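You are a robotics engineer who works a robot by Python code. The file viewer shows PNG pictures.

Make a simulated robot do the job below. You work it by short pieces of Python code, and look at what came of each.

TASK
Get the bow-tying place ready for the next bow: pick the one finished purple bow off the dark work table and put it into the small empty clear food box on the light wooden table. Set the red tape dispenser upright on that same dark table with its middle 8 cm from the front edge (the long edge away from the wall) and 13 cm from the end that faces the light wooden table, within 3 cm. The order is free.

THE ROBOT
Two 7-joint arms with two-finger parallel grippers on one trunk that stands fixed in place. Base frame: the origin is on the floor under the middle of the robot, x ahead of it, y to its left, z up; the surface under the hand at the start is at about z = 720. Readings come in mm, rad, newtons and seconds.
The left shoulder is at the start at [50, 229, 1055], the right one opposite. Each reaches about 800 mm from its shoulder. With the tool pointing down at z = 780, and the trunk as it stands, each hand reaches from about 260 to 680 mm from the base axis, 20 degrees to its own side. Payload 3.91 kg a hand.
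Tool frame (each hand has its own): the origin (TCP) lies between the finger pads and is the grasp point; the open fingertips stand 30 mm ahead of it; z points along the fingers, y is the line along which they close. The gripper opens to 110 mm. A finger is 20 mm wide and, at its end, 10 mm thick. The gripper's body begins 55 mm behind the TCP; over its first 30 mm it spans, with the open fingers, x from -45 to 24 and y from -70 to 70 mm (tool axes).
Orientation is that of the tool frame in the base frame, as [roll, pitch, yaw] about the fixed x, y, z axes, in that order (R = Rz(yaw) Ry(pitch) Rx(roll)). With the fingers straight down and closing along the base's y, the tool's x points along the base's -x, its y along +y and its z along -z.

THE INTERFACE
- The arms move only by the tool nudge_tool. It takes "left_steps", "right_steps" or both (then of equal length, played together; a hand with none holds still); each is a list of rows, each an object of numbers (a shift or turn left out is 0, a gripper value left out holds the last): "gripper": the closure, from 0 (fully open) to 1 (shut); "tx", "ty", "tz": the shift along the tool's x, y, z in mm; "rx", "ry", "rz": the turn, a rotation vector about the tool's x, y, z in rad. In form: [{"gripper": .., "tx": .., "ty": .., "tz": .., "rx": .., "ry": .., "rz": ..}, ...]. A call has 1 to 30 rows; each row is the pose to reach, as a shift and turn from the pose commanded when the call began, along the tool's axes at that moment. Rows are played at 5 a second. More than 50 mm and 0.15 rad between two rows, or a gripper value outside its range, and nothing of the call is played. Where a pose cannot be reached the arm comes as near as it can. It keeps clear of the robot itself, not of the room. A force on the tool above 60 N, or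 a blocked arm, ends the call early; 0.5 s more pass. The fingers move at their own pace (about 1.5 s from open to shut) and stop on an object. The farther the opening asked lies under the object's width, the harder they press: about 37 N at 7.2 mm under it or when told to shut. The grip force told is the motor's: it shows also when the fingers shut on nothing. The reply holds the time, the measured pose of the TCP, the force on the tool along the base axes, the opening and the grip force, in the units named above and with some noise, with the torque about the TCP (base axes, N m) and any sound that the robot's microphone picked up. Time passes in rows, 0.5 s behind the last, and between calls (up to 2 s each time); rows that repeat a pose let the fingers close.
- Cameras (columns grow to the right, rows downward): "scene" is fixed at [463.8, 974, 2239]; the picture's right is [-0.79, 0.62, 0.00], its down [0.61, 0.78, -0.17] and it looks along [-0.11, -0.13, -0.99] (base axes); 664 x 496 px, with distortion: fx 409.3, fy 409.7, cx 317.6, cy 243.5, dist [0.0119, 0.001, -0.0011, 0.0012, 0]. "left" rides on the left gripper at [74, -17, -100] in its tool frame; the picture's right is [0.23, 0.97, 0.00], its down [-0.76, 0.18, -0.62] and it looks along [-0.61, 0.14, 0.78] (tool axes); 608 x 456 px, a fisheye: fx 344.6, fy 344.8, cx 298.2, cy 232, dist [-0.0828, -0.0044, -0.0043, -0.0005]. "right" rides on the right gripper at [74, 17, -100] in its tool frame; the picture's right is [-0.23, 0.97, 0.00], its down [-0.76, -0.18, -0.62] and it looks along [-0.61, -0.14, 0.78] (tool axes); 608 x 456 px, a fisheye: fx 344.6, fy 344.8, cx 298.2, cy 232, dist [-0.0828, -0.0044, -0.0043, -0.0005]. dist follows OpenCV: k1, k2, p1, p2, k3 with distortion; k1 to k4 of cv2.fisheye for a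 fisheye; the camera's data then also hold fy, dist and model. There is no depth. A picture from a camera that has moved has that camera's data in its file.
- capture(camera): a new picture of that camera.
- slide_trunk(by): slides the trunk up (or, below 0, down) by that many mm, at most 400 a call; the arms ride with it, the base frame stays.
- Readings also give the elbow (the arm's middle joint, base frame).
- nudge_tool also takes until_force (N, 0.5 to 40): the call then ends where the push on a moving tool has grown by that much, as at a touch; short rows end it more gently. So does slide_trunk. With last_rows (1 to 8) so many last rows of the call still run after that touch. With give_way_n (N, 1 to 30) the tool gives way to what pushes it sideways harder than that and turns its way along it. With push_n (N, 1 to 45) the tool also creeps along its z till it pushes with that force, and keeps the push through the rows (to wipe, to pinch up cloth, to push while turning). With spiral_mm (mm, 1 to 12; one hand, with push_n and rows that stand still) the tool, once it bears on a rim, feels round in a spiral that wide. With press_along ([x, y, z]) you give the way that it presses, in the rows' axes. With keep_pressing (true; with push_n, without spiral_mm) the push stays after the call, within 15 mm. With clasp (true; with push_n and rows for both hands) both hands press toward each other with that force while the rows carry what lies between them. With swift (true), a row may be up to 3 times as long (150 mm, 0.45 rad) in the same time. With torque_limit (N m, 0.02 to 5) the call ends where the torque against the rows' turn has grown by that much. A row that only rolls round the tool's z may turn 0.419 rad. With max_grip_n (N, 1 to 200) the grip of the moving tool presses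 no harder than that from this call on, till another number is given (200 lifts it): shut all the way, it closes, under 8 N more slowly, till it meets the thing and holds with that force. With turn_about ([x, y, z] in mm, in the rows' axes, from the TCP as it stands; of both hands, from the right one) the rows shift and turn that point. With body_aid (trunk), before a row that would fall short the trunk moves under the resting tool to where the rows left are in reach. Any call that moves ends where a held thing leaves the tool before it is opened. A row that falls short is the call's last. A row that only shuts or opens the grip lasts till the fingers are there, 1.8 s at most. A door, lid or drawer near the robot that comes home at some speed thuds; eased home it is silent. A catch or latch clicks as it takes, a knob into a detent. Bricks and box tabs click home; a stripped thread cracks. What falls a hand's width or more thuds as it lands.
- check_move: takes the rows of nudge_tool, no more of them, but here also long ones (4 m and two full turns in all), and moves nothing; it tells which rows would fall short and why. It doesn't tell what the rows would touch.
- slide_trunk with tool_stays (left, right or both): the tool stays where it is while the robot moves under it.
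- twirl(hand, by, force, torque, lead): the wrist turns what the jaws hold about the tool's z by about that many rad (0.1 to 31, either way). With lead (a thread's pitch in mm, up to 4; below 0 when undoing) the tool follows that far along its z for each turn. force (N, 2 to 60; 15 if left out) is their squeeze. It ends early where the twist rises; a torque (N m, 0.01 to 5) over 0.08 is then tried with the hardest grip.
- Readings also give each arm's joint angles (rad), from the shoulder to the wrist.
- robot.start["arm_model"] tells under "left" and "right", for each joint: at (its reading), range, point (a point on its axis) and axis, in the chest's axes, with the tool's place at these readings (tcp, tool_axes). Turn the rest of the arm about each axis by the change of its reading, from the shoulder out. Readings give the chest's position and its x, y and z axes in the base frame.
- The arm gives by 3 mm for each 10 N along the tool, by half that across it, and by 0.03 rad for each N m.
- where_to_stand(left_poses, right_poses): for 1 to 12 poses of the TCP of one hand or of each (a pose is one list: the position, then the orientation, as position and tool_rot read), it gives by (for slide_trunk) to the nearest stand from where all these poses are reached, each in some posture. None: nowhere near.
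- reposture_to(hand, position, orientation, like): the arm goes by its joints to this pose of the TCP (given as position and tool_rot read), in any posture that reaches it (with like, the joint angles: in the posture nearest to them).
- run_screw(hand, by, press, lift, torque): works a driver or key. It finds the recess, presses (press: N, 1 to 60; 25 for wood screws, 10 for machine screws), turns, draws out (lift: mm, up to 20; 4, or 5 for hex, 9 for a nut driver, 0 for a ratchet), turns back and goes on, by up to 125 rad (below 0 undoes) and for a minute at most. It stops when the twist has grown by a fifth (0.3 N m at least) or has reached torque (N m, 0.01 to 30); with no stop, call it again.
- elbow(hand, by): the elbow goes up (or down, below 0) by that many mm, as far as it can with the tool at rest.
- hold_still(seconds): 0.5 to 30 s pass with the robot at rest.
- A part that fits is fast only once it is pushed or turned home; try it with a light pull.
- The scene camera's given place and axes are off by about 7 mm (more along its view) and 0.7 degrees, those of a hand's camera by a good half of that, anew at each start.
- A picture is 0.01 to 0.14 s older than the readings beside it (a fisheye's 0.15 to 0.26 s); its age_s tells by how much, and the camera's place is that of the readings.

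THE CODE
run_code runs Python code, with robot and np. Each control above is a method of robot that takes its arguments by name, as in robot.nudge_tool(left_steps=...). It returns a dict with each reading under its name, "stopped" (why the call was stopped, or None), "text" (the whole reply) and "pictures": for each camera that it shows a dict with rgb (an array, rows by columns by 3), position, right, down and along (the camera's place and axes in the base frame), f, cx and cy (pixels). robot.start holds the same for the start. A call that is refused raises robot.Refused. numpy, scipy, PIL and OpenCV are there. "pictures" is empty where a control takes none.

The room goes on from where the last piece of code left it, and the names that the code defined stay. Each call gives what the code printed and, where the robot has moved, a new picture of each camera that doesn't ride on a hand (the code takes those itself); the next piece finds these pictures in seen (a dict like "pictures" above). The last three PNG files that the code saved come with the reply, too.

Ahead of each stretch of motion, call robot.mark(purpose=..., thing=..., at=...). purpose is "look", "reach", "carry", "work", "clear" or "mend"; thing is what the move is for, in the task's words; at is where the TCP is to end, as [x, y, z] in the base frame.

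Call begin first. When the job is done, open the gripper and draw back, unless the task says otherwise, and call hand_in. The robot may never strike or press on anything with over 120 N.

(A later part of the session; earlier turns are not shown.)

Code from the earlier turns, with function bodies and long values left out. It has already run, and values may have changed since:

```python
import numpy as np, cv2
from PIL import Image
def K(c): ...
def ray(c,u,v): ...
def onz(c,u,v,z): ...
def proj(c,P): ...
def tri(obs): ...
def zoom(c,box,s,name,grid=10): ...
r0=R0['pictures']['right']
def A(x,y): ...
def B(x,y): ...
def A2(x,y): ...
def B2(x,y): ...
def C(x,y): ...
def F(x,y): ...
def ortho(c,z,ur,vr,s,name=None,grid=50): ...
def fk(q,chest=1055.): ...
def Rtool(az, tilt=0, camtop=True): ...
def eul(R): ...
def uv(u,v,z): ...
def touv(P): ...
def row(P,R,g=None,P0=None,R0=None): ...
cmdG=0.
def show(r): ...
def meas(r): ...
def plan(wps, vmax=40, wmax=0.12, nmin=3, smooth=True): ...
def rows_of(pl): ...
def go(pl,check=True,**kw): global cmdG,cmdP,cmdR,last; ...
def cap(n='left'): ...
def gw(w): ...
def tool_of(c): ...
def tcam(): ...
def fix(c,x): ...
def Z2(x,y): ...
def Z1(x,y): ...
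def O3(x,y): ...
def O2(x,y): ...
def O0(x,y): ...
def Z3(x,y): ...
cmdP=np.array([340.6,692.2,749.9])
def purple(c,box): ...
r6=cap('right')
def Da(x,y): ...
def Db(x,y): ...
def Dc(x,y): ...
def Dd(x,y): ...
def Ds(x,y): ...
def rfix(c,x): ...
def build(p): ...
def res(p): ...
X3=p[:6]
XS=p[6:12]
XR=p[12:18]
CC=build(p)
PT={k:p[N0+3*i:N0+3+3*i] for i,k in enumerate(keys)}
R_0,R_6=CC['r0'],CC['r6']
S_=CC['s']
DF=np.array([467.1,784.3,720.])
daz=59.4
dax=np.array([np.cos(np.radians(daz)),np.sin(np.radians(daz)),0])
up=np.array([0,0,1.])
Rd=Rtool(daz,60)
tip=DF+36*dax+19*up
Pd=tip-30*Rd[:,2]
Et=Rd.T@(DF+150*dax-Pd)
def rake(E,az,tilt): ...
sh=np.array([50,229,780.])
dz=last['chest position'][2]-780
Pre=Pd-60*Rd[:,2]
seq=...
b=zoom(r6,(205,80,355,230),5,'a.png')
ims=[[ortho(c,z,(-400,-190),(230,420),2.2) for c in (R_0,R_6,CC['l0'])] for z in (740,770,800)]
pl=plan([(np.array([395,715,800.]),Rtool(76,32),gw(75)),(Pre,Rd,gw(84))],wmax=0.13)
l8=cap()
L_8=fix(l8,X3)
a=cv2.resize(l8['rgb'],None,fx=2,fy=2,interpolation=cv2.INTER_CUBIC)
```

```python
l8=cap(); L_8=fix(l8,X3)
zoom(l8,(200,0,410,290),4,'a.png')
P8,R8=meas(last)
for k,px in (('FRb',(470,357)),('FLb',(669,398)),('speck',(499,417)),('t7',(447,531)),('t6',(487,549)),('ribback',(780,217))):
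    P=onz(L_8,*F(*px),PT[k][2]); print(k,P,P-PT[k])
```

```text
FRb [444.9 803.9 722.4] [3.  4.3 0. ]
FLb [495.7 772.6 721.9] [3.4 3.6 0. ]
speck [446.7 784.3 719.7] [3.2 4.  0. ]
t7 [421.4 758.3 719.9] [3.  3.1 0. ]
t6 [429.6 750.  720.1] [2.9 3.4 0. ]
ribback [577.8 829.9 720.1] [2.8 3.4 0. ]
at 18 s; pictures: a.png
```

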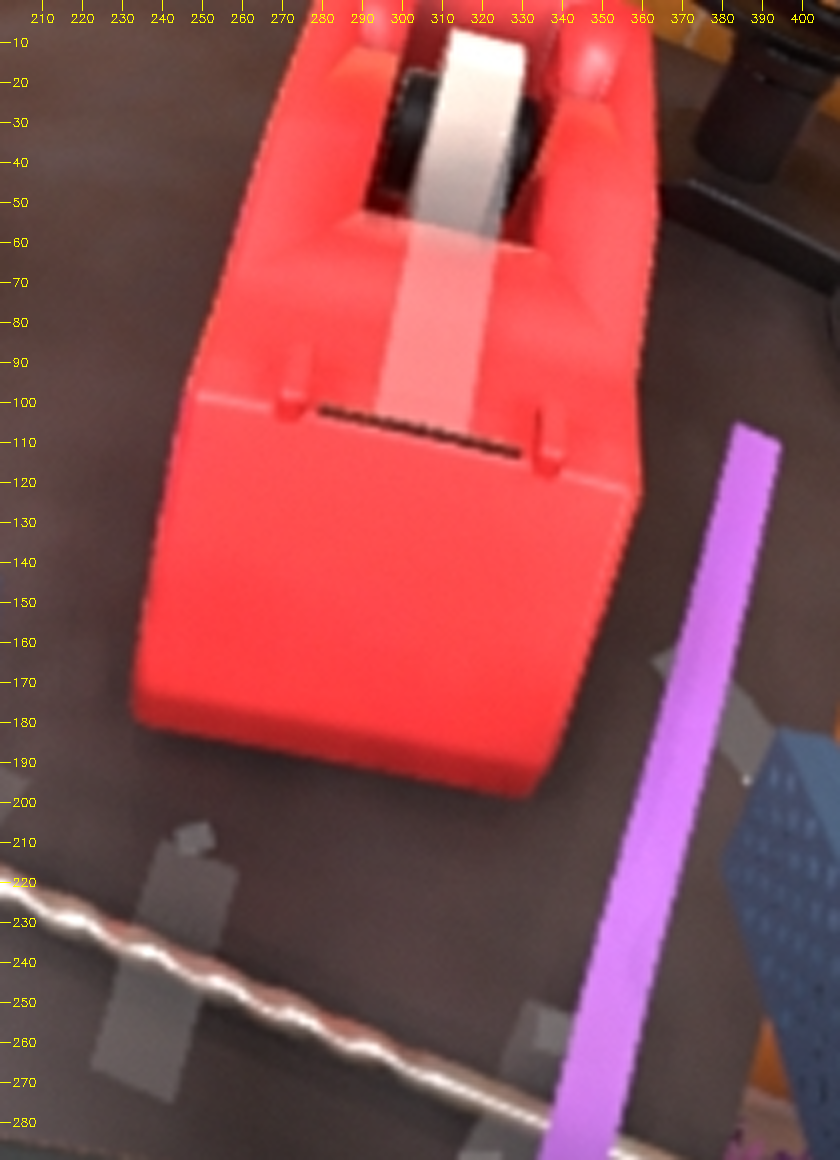

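```python
Pd2=Pd+np.array([3,3.7,0])+dax*1.0
pl=plan([(Pd2,Rd,gw(76))],vmax=14)
r=go(pl,until_force=8)
l9=cap(); Image.fromarray(l9['rgb']).resize((1216,912),Image.LANCZOS).save('a.png')
if not r['stopped']:
    r=go([(Pd2,Rd,1.0)])
    l10=cap(); Image.fromarray(l10['rgb']).resize((1216,912),Image.LANCZOS).save('b.png')
```

```text
{'stopped': None, 't': 21.1, 'left_position': [476.2, 796.8, 754.7], 'left_tool_rot': [3.134, -1.05, 1.043], 'left_wrist_force': [0.2, -0.3, -0.5], 'left_torque': [0.02, 0.02, -0.03], 'left_grip_width': 76.9, 'left_grip_force': 0.0, 'left_joint angles': [0.637, 1.276, -0.398, 1.047, 0.49, -0.874, -2.246], 'left_elbow': [123.1, 524.9, 826.3], 'chest position': [-1.3, 0.5, 892.2]}
  > left joints allow a turn about the tool's z of: [0.873, -6.283]
err [ 0.5 -0.7  0.7] [ 0.5 -4.7 -0.3]
{'stopped': None, 't': 22.4, 'left_position': [475.9, 797.0, 754.8], 'left_tool_rot': [3.135, -1.05, 1.045], 'left_wrist_force': [0.3, 0.1, 0.0], 'left_torque': [0.01, 0.01, -0.03], 'left_grip_width': 59.8, 'left_grip_force': 37.1, 'left_joint angles': [0.637, 1.276, -0.398, 1.047, 0.49, -0.876, -2.246], 'left_elbow': [123.1, 524.9, 826.3], 'chest position': [-1.3, 0.5, 892.2]}
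  > left joints allow a turn about the tool's z of: [0.873, -6.283]
err [ 0.2 -0.5  0.8] [ 0.8 -4.3  2.6]
at 22 s; pictures: scene, a.png, b.png
```

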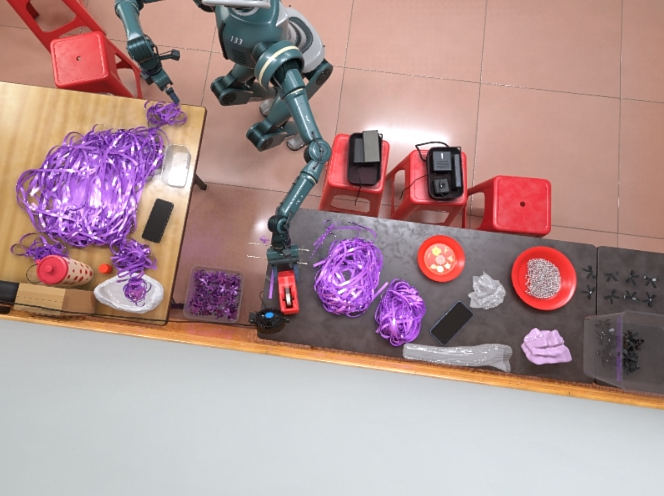

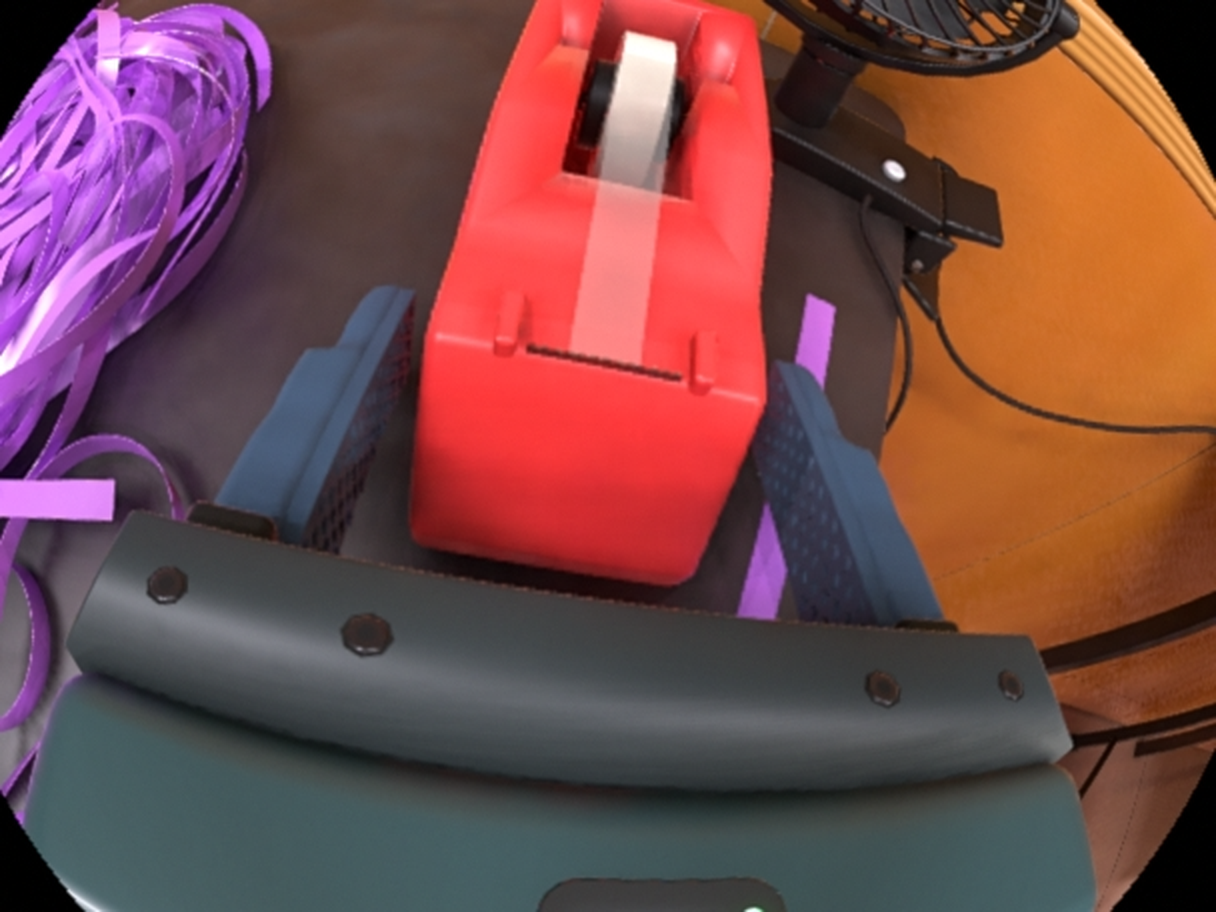

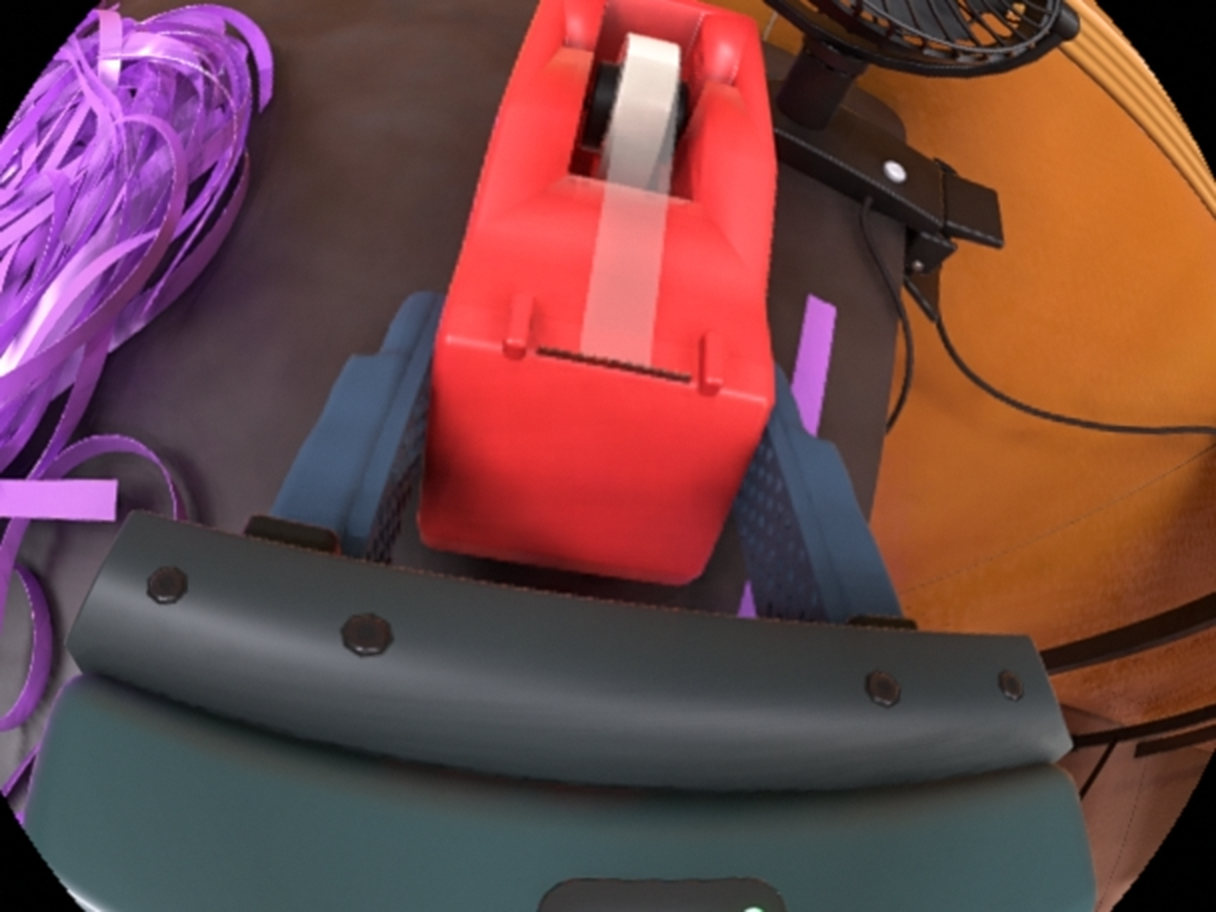

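```python
robot.mark(purpose='mend',thing='red tape dispenser, to draw the fallen purple bow within reach',at=[411,451,112])
l10=cap(); P10,R10=meas(last)
pl=[(Pd2+up*h-dax*b,Rd,1.) for h,b in ((4,0),(10,2),(15,7),(18,12),(18,12),(18,12))]
r=go(pl)
l11=cap()
a=np.hstack([l10['rgb'][:310,190:420],l11['rgb'][:310,190:420]])
Image.fromarray(a).resize((1380,930),Image.LANCZOS).save('a.png')
```

```text
{'stopped': None, 't': 24.1, 'left_position': [469.3, 787.3, 771.3], 'left_tool_rot': [3.139, -1.041, 1.042], 'left_wrist_force': [0.4, 0.0, -3.1], 'left_torque': [-0.22, 0.15, 0.04], 'left_grip_width': 59.8, 'left_grip_force': 37.0, 'left_joint angles': [0.599, 1.335, -0.386, 1.138, 0.532, -0.934, -2.217], 'left_elbow': [110.7, 527.6, 836.1], 'chest position': [-1.1, 0.9, 892.2]}
  > left joints allow a turn about the tool's z of: [0.873, -6.283]
err [-0.3  0.1 -0.7] [-6.  2.  3.]
at 24 s; pictures: scene, a.png
```

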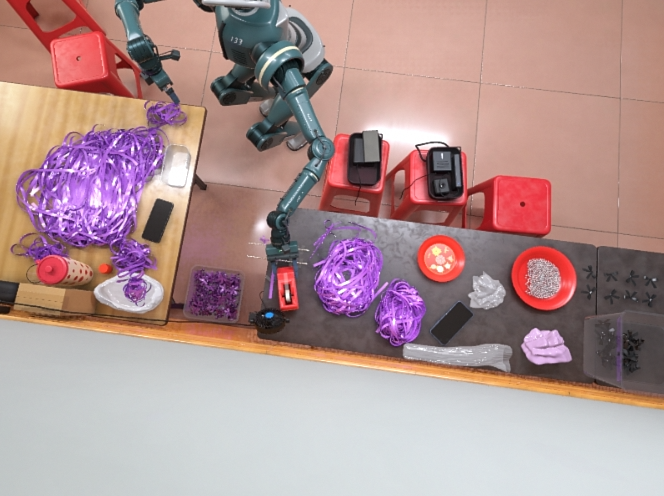

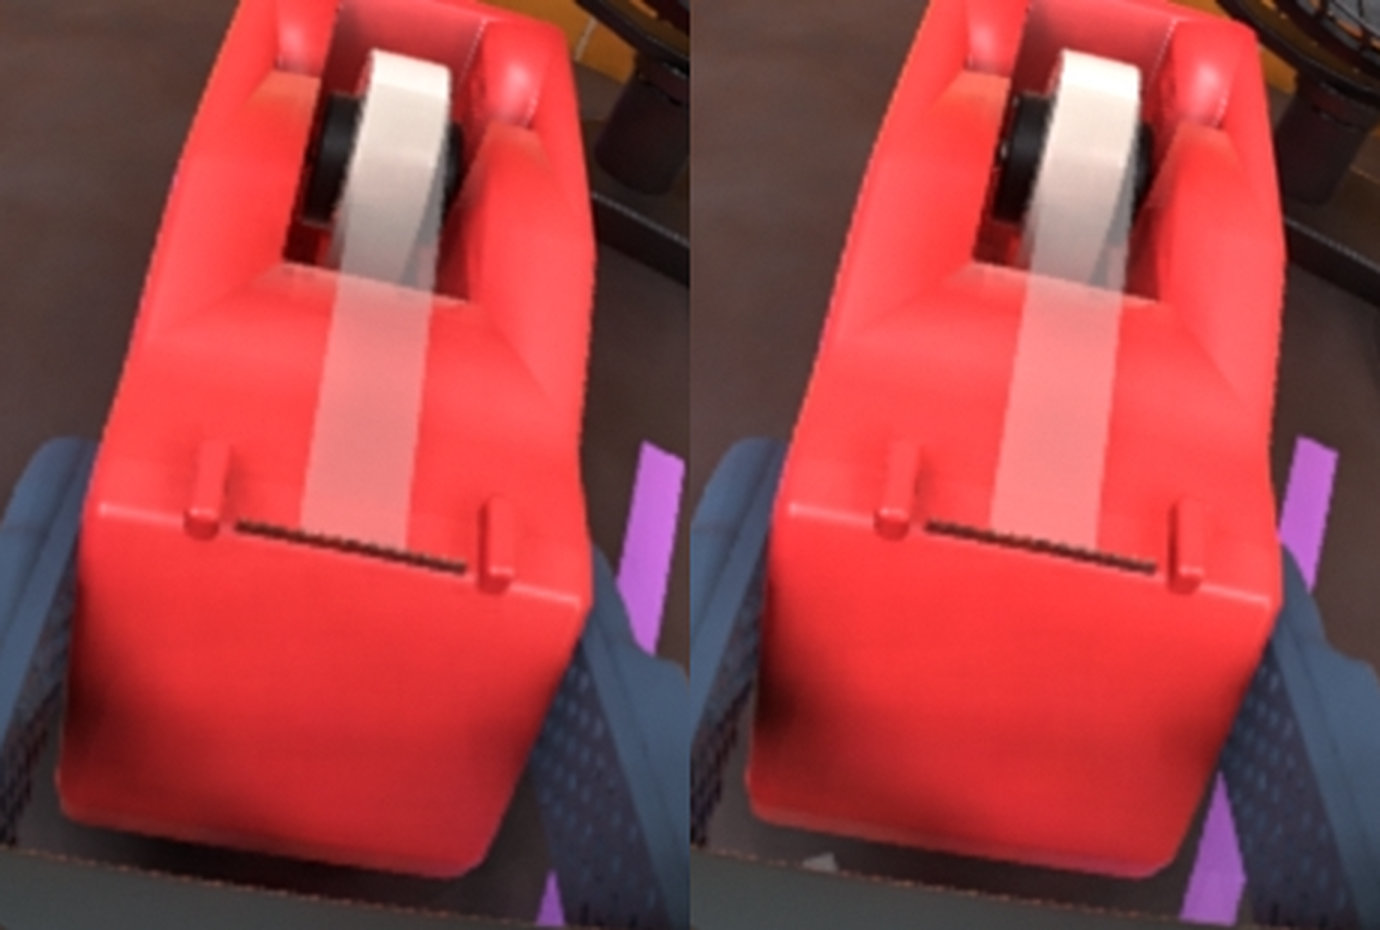

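```python
Et=R10.T@(DF+np.array([3,3.7,0])+150*dax-P10); Et[1]=0; print(Et)
pl=plan([(np.array([440,735,815.]),Rtool(57,60),1.),(np.array([415,580,820.]),Rtool(42,58),1.),(np.array([415,455,790.]),Rtool(30,45),1.)],vmax=36,wmax=0.09)
print(len(pl)); r=go(pl)
l12=cap(); Image.fromarray(l12['rgb']).resize((1216,912),Image.LANCZOS).save('a.png')
print(r['trunk travel left (down, up)'],r['right_position'])
```

```text
[ 39.1   0.  138.1]
12
{'stopped': None, 't': 26.9, 'left_position': [413.8, 455.8, 790.8], 'left_tool_rot': [-3.134, -0.783, 0.522], 'left_wrist_force': [-0.1, 0.1, -3.8], 'left_torque': [-0.1, 0.21, 0.04], 'left_grip_width': 59.8, 'left_grip_force': 37.3, 'left_joint angles': [0.38, 1.864, -0.403, 2.262, 1.004, -1.108, -1.801], 'left_elbow': [35.1, 526.8, 976.5], 'chest position': [0.0, -0.0, 892.0]}
  > left joints allow a turn about the tool's z of: [1.745, -4.887]
err [-1.2  0.8  0.8] [3.5 4.8 3.8]
[-113.0, 390.0] [413.7, 41.1, 932.1]
at 27 s; pictures: scene, a.png
```

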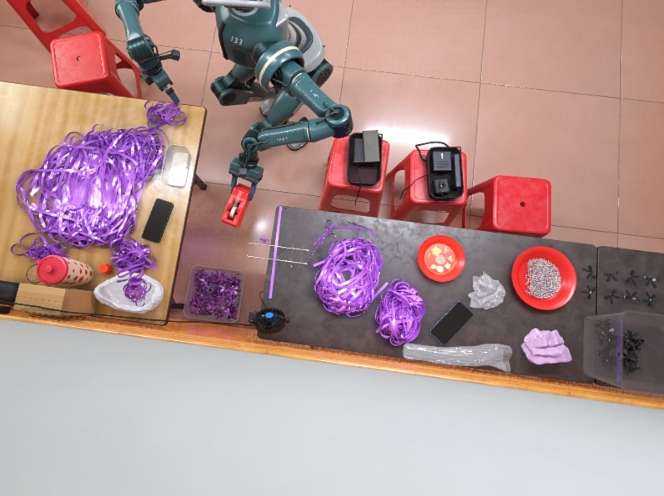

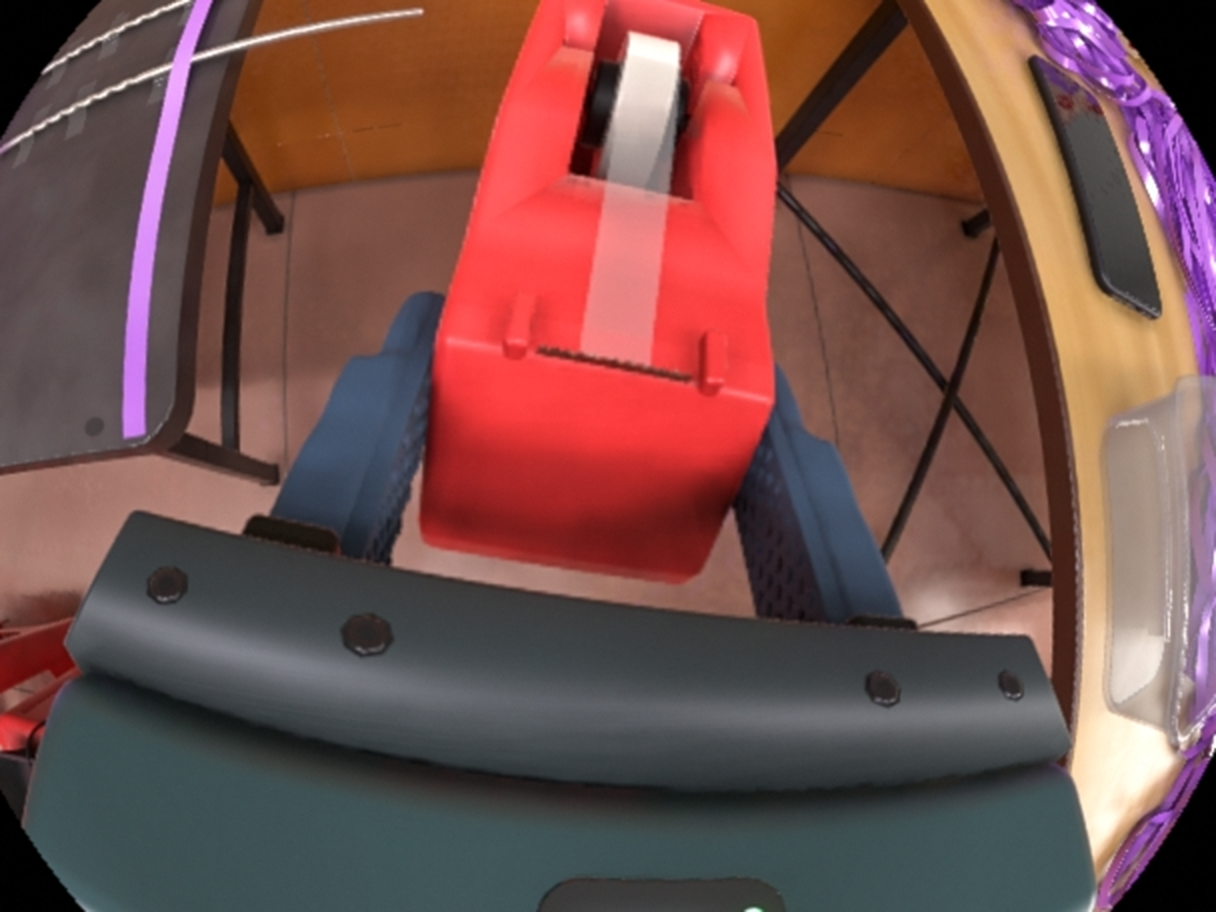

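```python
z0=last['left_position'][2]
r=robot.slide_trunk(by=-113); show(r); last=r
print(r['right_position'],r['right_wrist_force'],r['trunk travel left (down, up)'])
cmdP=cmdP+[0,0,r['left_position'][2]-z0]; print(cmdP)
s6=rfix(cap('scene'),XS); r7=rfix(cap('right'),XR)
Image.fromarray(r7['rgb']).resize((1216,912),Image.LANCZOS).save('a.png')
zoom(s6,(150,0,400,290),4,'b.png',20)
sh=np.array([50,229,r['chest position'][2]])
Bw=PT['bow'].copy(); hd=np.array([np.cos(np.radians(22)),np.sin(np.radians(22)),0])
for d in (25,30,35,40,45):
    E=Bw+hd*d; E[2]=2
    P,R=rake(E,22,25); print(d,E,round(np.linalg.norm(P-190*R[:,2]-sh),1),robot.check_move(left_steps=[row(*rake(E+up*300,24,32)),row(*rake(E+up*60,22,25)),row(P,R)])['text'])
```

```text
{'stopped': None, 't': 28.8, 'left_position': [413.5, 456.8, 678.2], 'left_tool_rot': [3.141, -0.787, 0.526], 'left_wrist_force': [-0.1, 0.4, -3.0], 'left_torque': [-0.13, 0.2, 0.04], 'left_grip_width': 59.8, 'left_grip_force': 36.5, 'left_joint angles': [0.401, 1.859, -0.429, 2.264, 0.991, -1.103, -1.796], 'left_elbow': [34.4, 529.8, 862.8], 'chest position': [0.5, 1.2, 780.9]}
[415.5, 41.7, 820.0] [0.0, -0.3, -0.5] [0.0, 503.0]
[415.  455.  677.4]
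25 [485.1 486.1   2. ] 599.7 every row is in reach
30 [489.7 488.    2. ] 602.5 every row is in reach
35 [494.3 489.8   2. ] 605.2 every row is in reach
40 [499.  491.7   2. ] 608.0 every row is in reach
45 [503.6 493.6   2. ] 610.8 every row is in reach
at 29 s; pictures: scene, a.png, b.png
```

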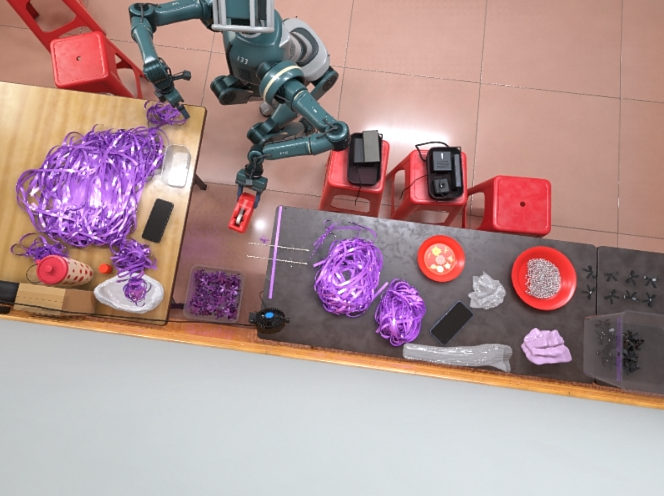

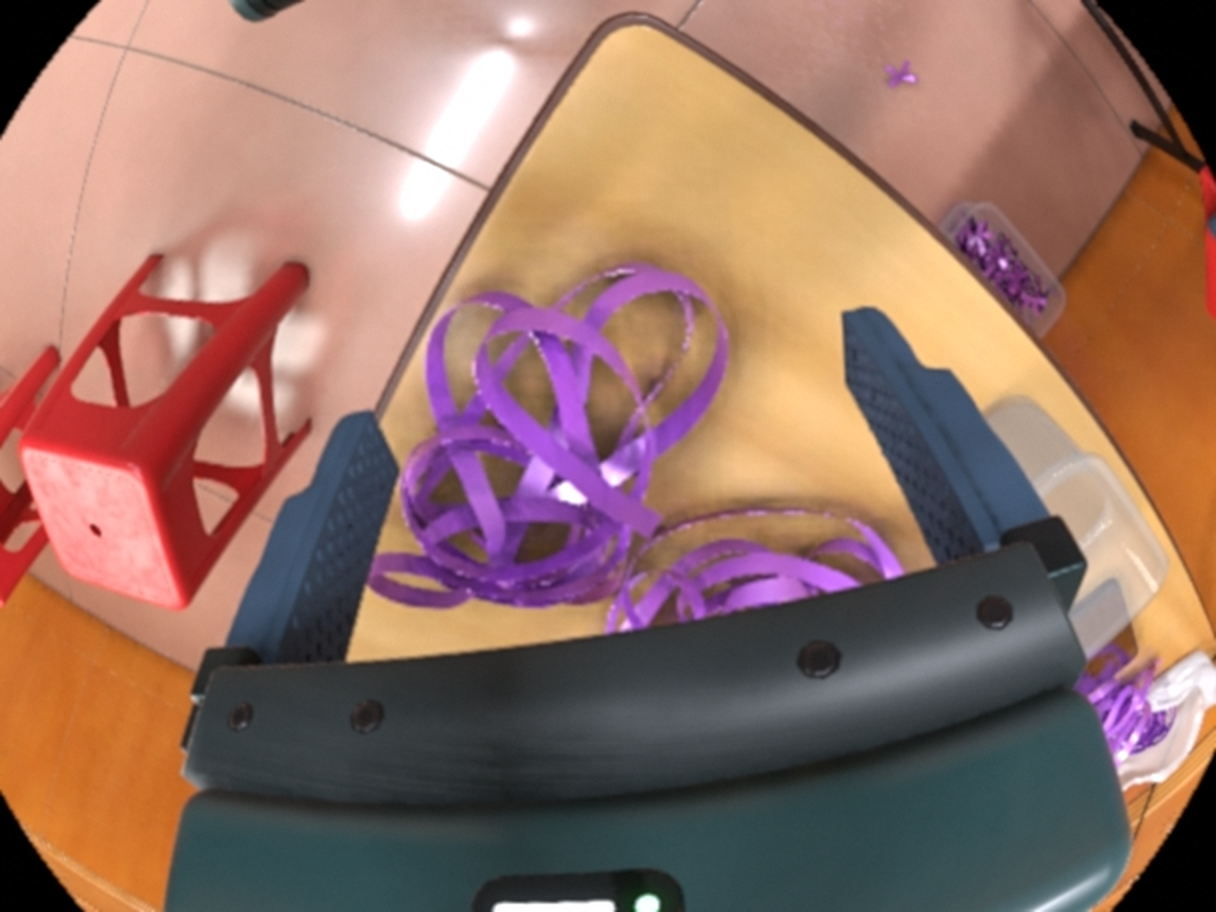

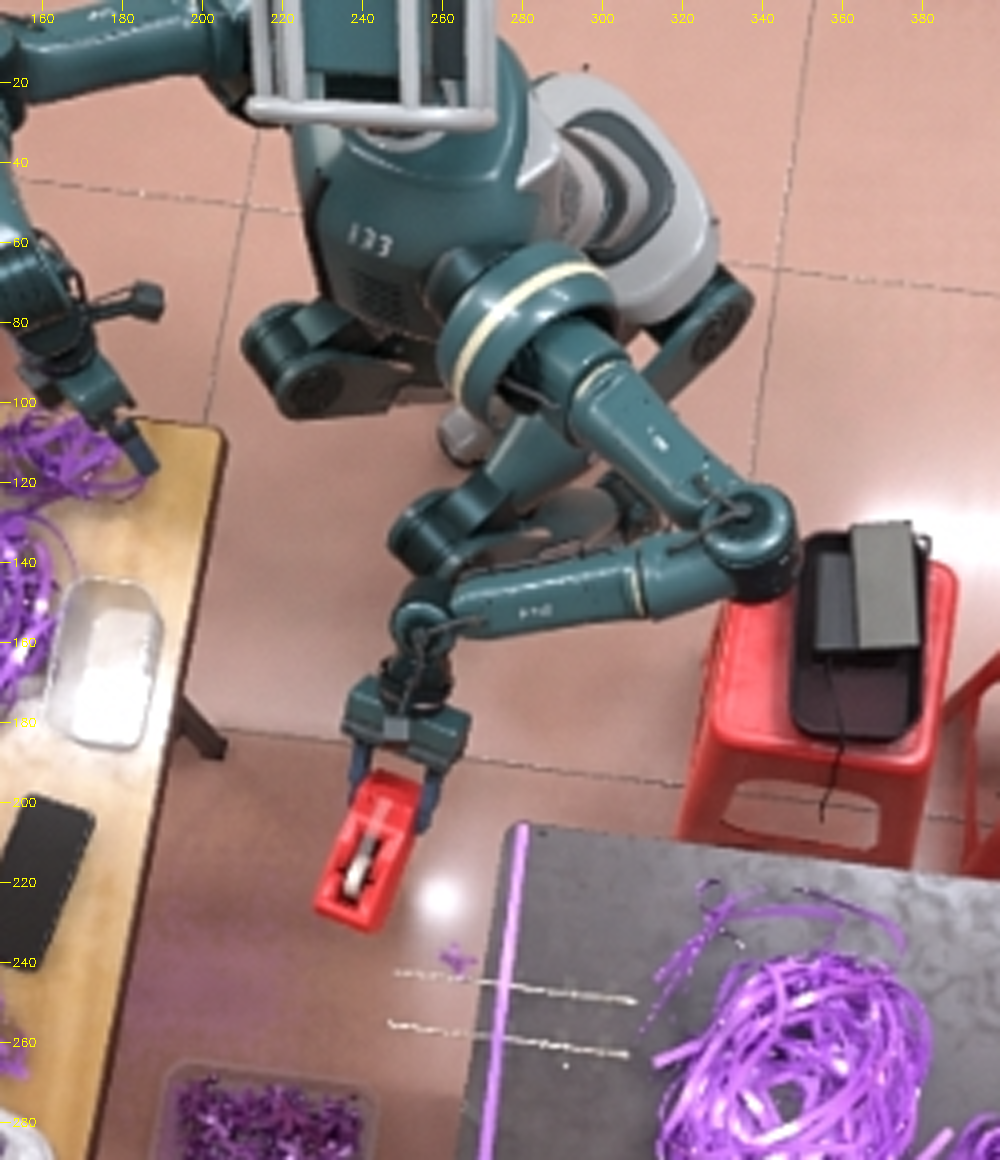

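```python
print('stool',[touv(onz(s6,*p,450)) for p in ((328,183),(335,135))])
print('bow',onz(r7,*F(903,74),5),onz(s6,263.7,239.5,5))
E=Bw+hd*36; E[2]=40
Pa,Ra=rake(E+up*260+hd*5,25,33); Pb,Rb_=rake(E,22,25)
robot.mark(purpose='mend',thing='finished purple bow, fallen to the floor',at=[float(x) for x in Pb-38*up])
pl=plan([(Pa,Ra,1.),(Pb,Rb_,1.)],vmax=36)
print(len(pl)); r=go(pl)
s7=rfix(cap('scene'),XS); r8=rfix(cap('right'),XR); l13=fix(cap(),X3)
P13,R13=meas(r)
def overlay(c,box,s,pts):
    a=zoom(c,box,s,'a.png')
    for P in pts:
        q=proj(c,P)[0]; cv2.drawMarker(a,(int((q[0]-box[0]+.5)*s),int((q[1]-box[1]+.5)*s)),(0,255,0),0,10,1)
    return a
def edge_pts(P,R): return [P+R@(Et+[0,y,0]) for y in (-29.5,29.5)]
a=overlay(s7,(235,205,295,265),12,edge_pts(P13,R13)+[Bw]); b=overlay(r8,(420,0,500,80),9,edge_pts(P13,R13)+[Bw])
Image.fromarray(np.hstack([a,b])).save('a.png')
Image.fromarray(l13['rgb']).resize((1216,912),Image.LANCZOS).save('b.png')
```

```text
stool [array([332.9, 442.6, 450. ]), array([337.5, 210.5, 450. ])]
bow [458.2 479.7   5. ] [462.  477.8   5. ]
17
{'stopped': None, 't': 32.8, 'left_position': [407.5, 455.2, 150.4], 'left_tool_rot': [3.139, -0.438, 0.387], 'left_wrist_force': [0.3, -0.3, -3.2], 'left_torque': [-0.08, 0.18, 0.03], 'left_grip_width': 59.8, 'left_grip_force': 37.2, 'left_joint angles': [0.344, 0.719, -1.063, 0.836, 0.599, -0.363, -2.21], 'left_elbow': [147.2, 419.0, 553.1], 'chest position': [0.5, 1.2, 780.9]}
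  > left joints allow a turn about the tool's z of: [2.793, -2.967]
err [-0.8  0.1  1.7] [-1.5 -2.4  1.9]
at 33 s; pictures: scene, a.png, b.png
```

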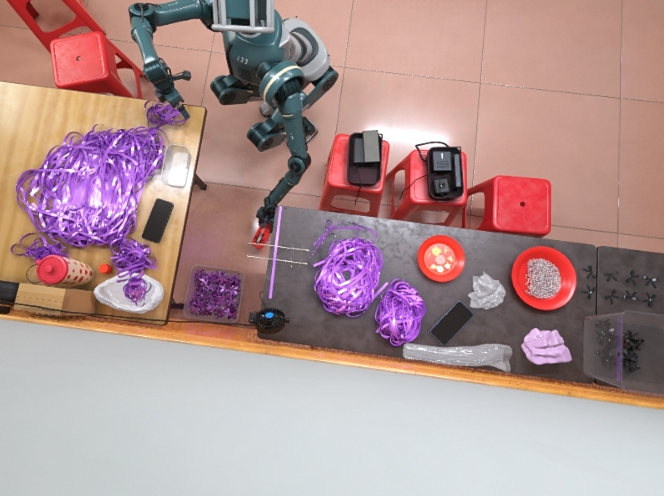

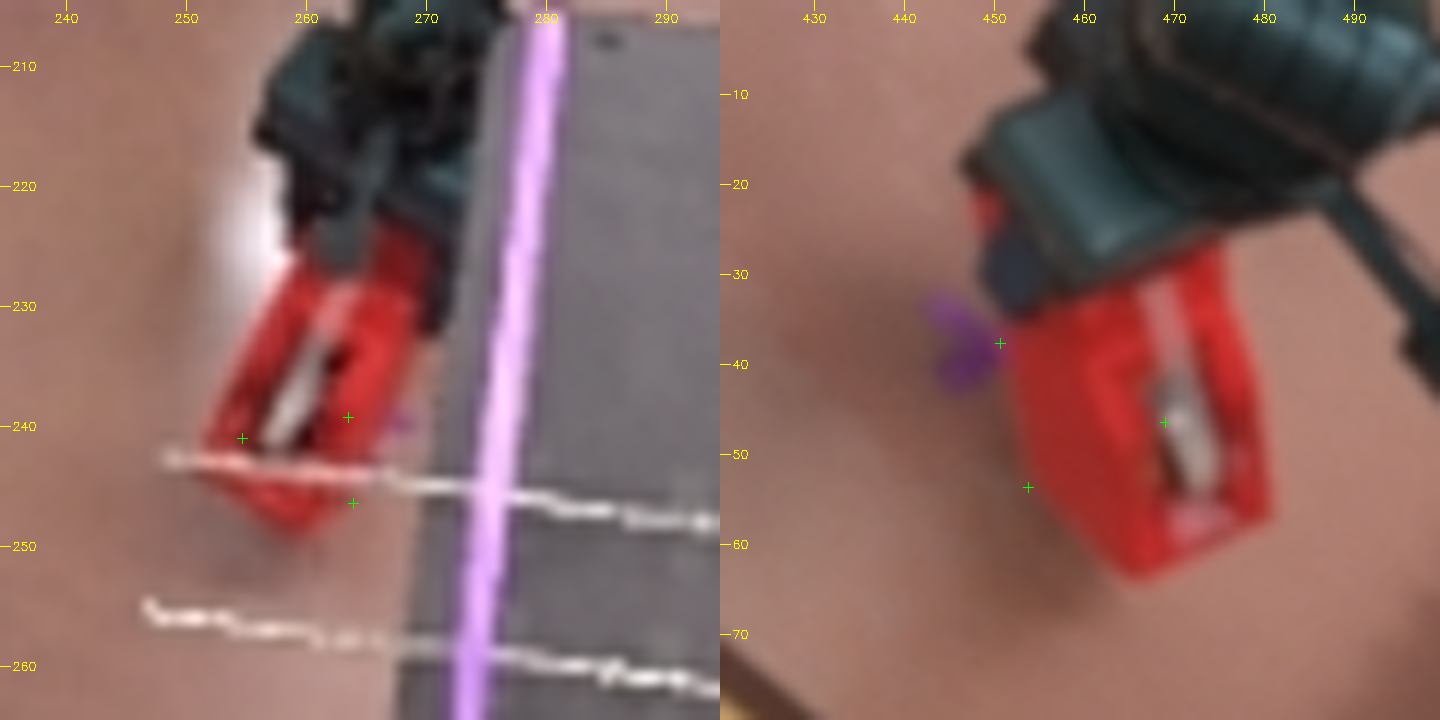

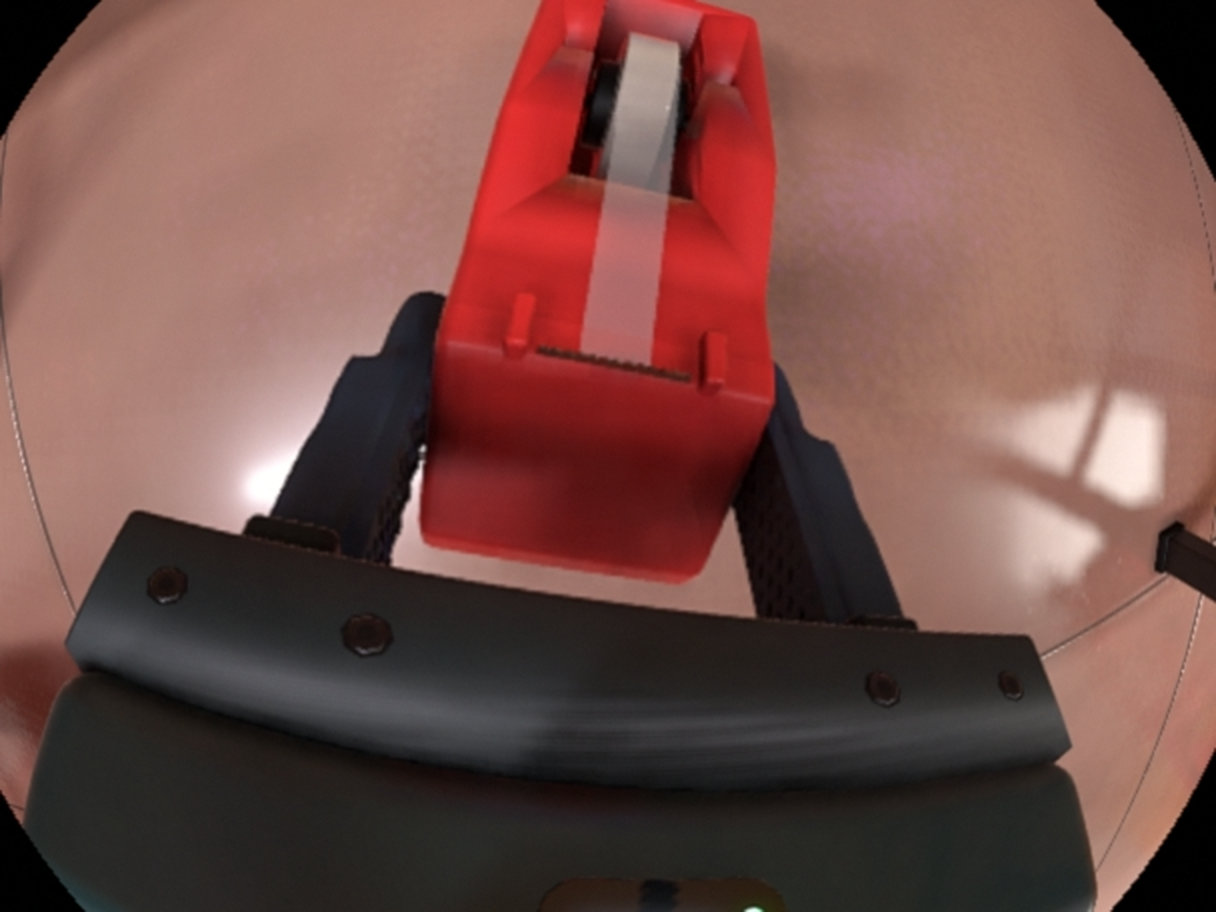

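```python
def fl(c,z=4,ctr=None,h=60,s=6,pts=()):
    q=touv(ctr); ur=(int(q[0]-h),int(q[0]+h)); vr=(int(q[1]-h),int(q[1]+h))
    a=ortho(c,z,ur,vr,s,None,20)
    for P in pts:
        w=touv(P); cv2.drawMarker(a,(int((w[0]-ur[0])*s),int((w[1]-vr[0])*s)),(0,255,0),0,16,2)
    return a
ep=edge_pts(P13,R13)
Image.fromarray(np.hstack([fl(r7,4,Bw,pts=ep),fl(s6,4,Bw,pts=ep)])).save('a.png')
```

```text
at 33 s; pictures: a.png
```

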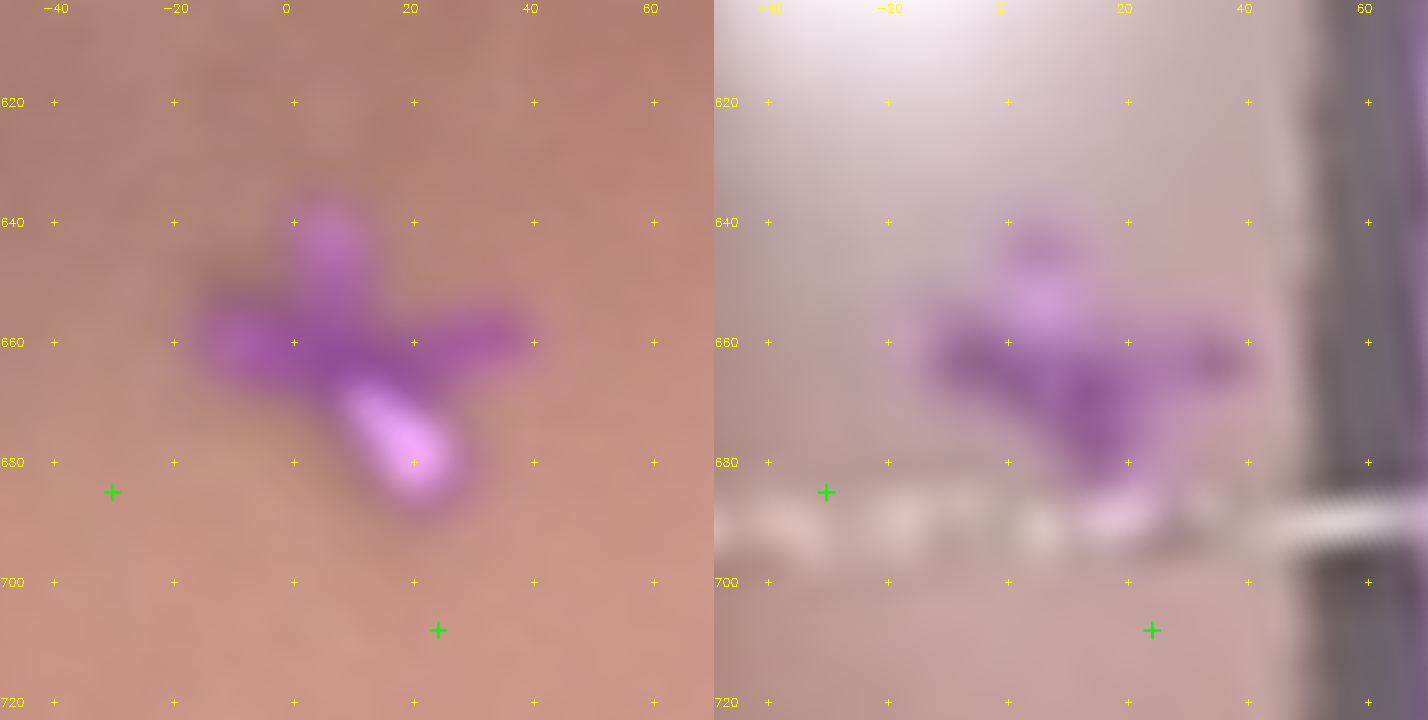

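```python
E0=Bw+hd*32
pl=[]
for z,d in ((34,35),(25,34),(17,33),(12,32),(9,32),(7,32),(5,32),(3,32),(1,32),(-1,32),(-3,32),(-5,32)):
    E=Bw+hd*d; E[2]=z; pl.append((*rake(E,22,25),1.))
r=go(pl,until_force=2)
P14,R14=meas(r); print('edge',edge_pts(P14,R14))
s8=rfix(cap('scene'),XS); r9=rfix(cap('right'),XR); l14=fix(cap(),X3)
a=overlay(s8,(235,205,295,265),12,edge_pts(P14,R14)+[Bw]); b=overlay(r9,(420,0,500,80),9,edge_pts(P14,R14)+[Bw])
Image.fromarray(np.hstack([a,b])).save('a.png')
a=np.hstack([l10['rgb'][:310,190:420],l14['rgb'][:310,190:420]])
Image.fromarray(a).resize((920,620),Image.LANCZOS).save('b.png')
```

```text
{'stopped': None, 't': 36.0, 'left_position': [404.7, 453.1, 105.4], 'left_tool_rot': [3.137, -0.44, 0.386], 'left_wrist_force': [0.5, -0.5, -4.1], 'left_torque': [-0.06, 0.21, -0.02], 'left_grip_width': 59.8, 'left_grip_force': 37.0, 'left_joint angles': [0.454, 0.496, -1.283, 0.358, 1.244, -0.14, -2.74], 'left_elbow': [180.7, 358.6, 531.9], 'chest position': [0.4, 1.1, 780.9]}
  > left joints allow a turn about the tool's z of: [0.175, -6.283]
err [ 0.2 -0.5  1.7] [-2.5 -5.   0.1]
edge [array([481.2, 515.3,  -3. ]), array([503.3, 460.6,  -2.8])]
at 36 s; pictures: scene, a.png, b.png
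```

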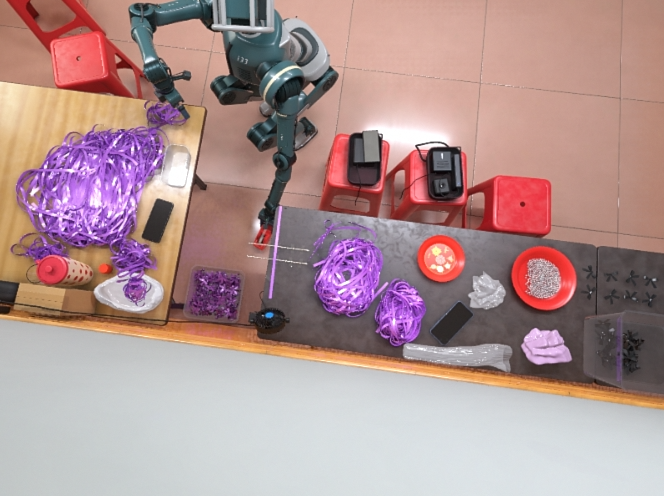

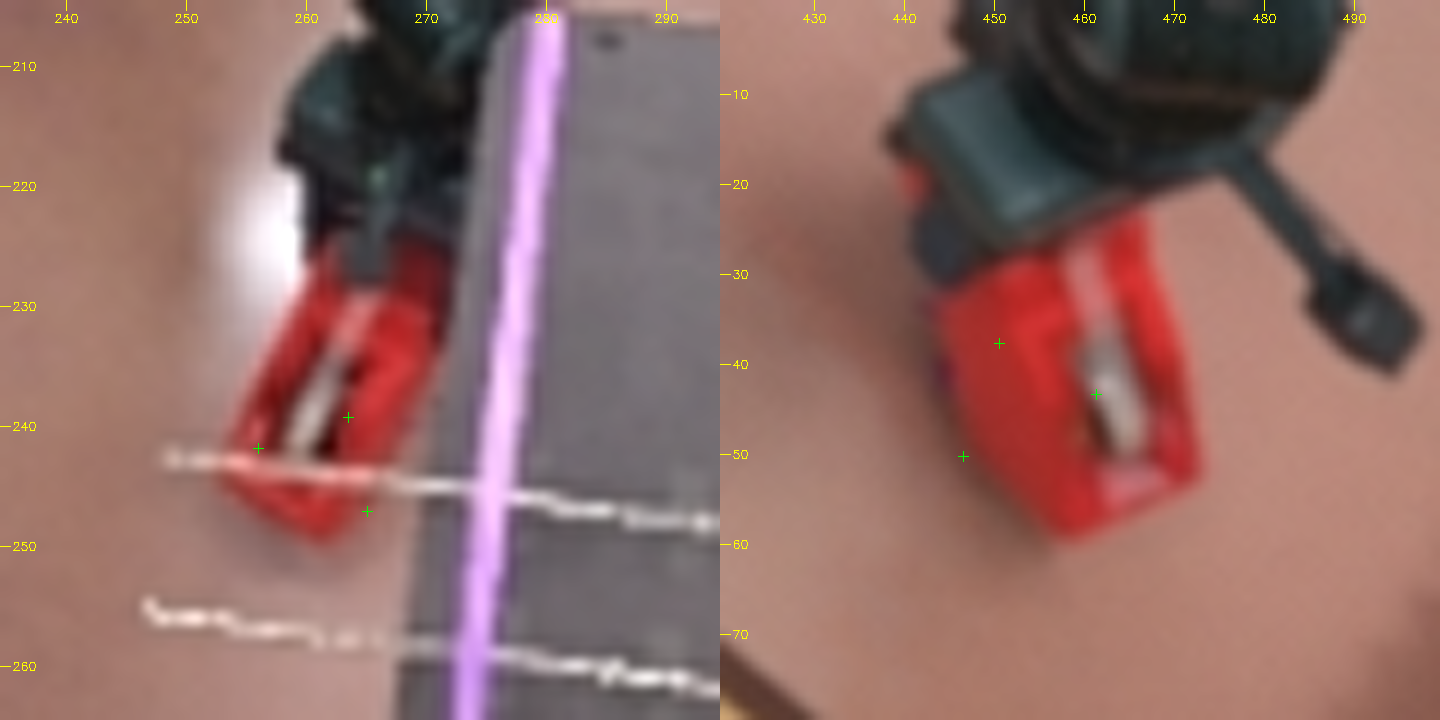

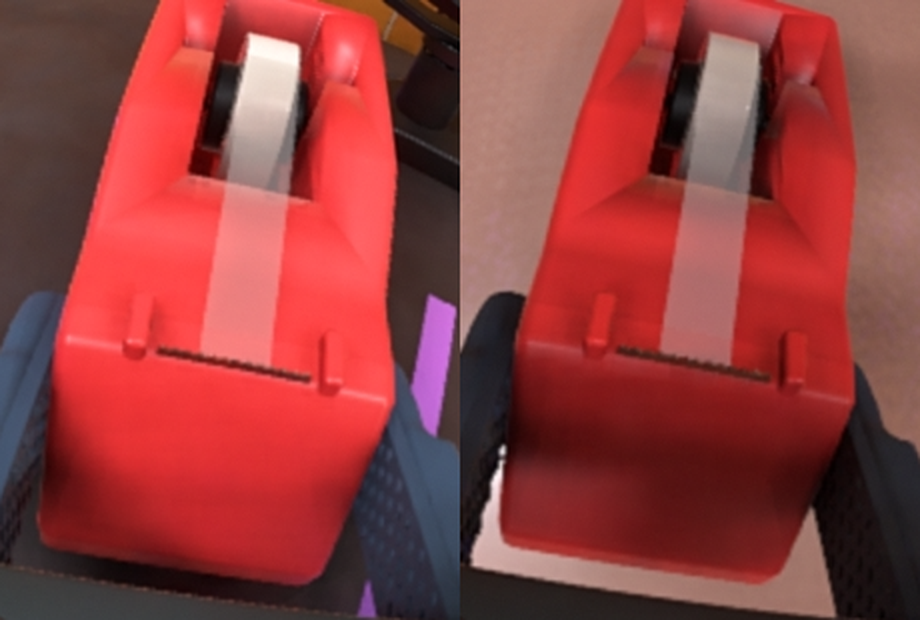

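```python
print('back extreme a',[(onz(S_,*Ds(430,862),z)-DF)@dax for z in (722,750)],'front',(onz(S_,*Ds(350,172),734)-DF)@dax)
pl=[]
for k in range(1,8):
    E=Bw+hd*(32-1.8*k); E[2]=-5-1.4*k; pl.append((*rake(E,22,25),1.))
r=go(pl,until_force=1.8)
P14,R14=meas(r); print('edge',edge_pts(P14,R14))
s8=rfix(cap('scene'),XS); r9=rfix(cap('right'),XR); l14=fix(cap(),X3)
a=overlay(s8,(235,205,295,265),12,edge_pts(P14,R14)+[Bw]); b=overlay(r9,(420,0,500,80),9,edge_pts(P14,R14)+[Bw])
Image.fromarray(np.hstack([a,b])).save('a.png')
a=np.hstack([l10['rgb'][:310,190:420],l14['rgb'][:310,190:420]])
Image.fromarray(a).resize((920,620),Image.LANCZOS).save('b.png')
```

```text
back extreme a [np.float64(156.47965742526483), np.float64(156.61590791709602)] front -0.9571716781154297
{'stopped': "stopped in row 2 (left hand): the force on the tool changed by as much as was asked; the commanded pose now lies on the row's line, as far along as the tool got", 't': 36.9, 'left_position': [404.3, 452.9, 105.5], 'left_tool_rot': [3.138, -0.44, 0.386], 'left_wrist_force': [-0.3, -0.5, -3.7], 'left_torque': [-0.05, 0.15, 0.0], 'left_grip_width': 59.8, 'left_grip_force': 37.1, 'left_joint angles': [0.452, 0.499, -1.285, 0.367, 1.216, -0.141, -2.71], 'left_elbow': [175.9, 361.6, 531.8], 'chest position': [0.4, 1.1, 780.9]}
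  > left joints allow a turn about the tool's z of: [0.349, -6.283]
  > stopped in row 2 (left hand): the force on the tool changed by as much as was asked; the commanded pose now lies on the row's line, as far along as the tool got
err [0. 0. 0.] [0. 0. 0.]
edge [array([480.7, 515.3,  -2.9]), array([502.9, 460.6,  -2.7])]
at 37 s; pictures: scene, a.png, b.png
```

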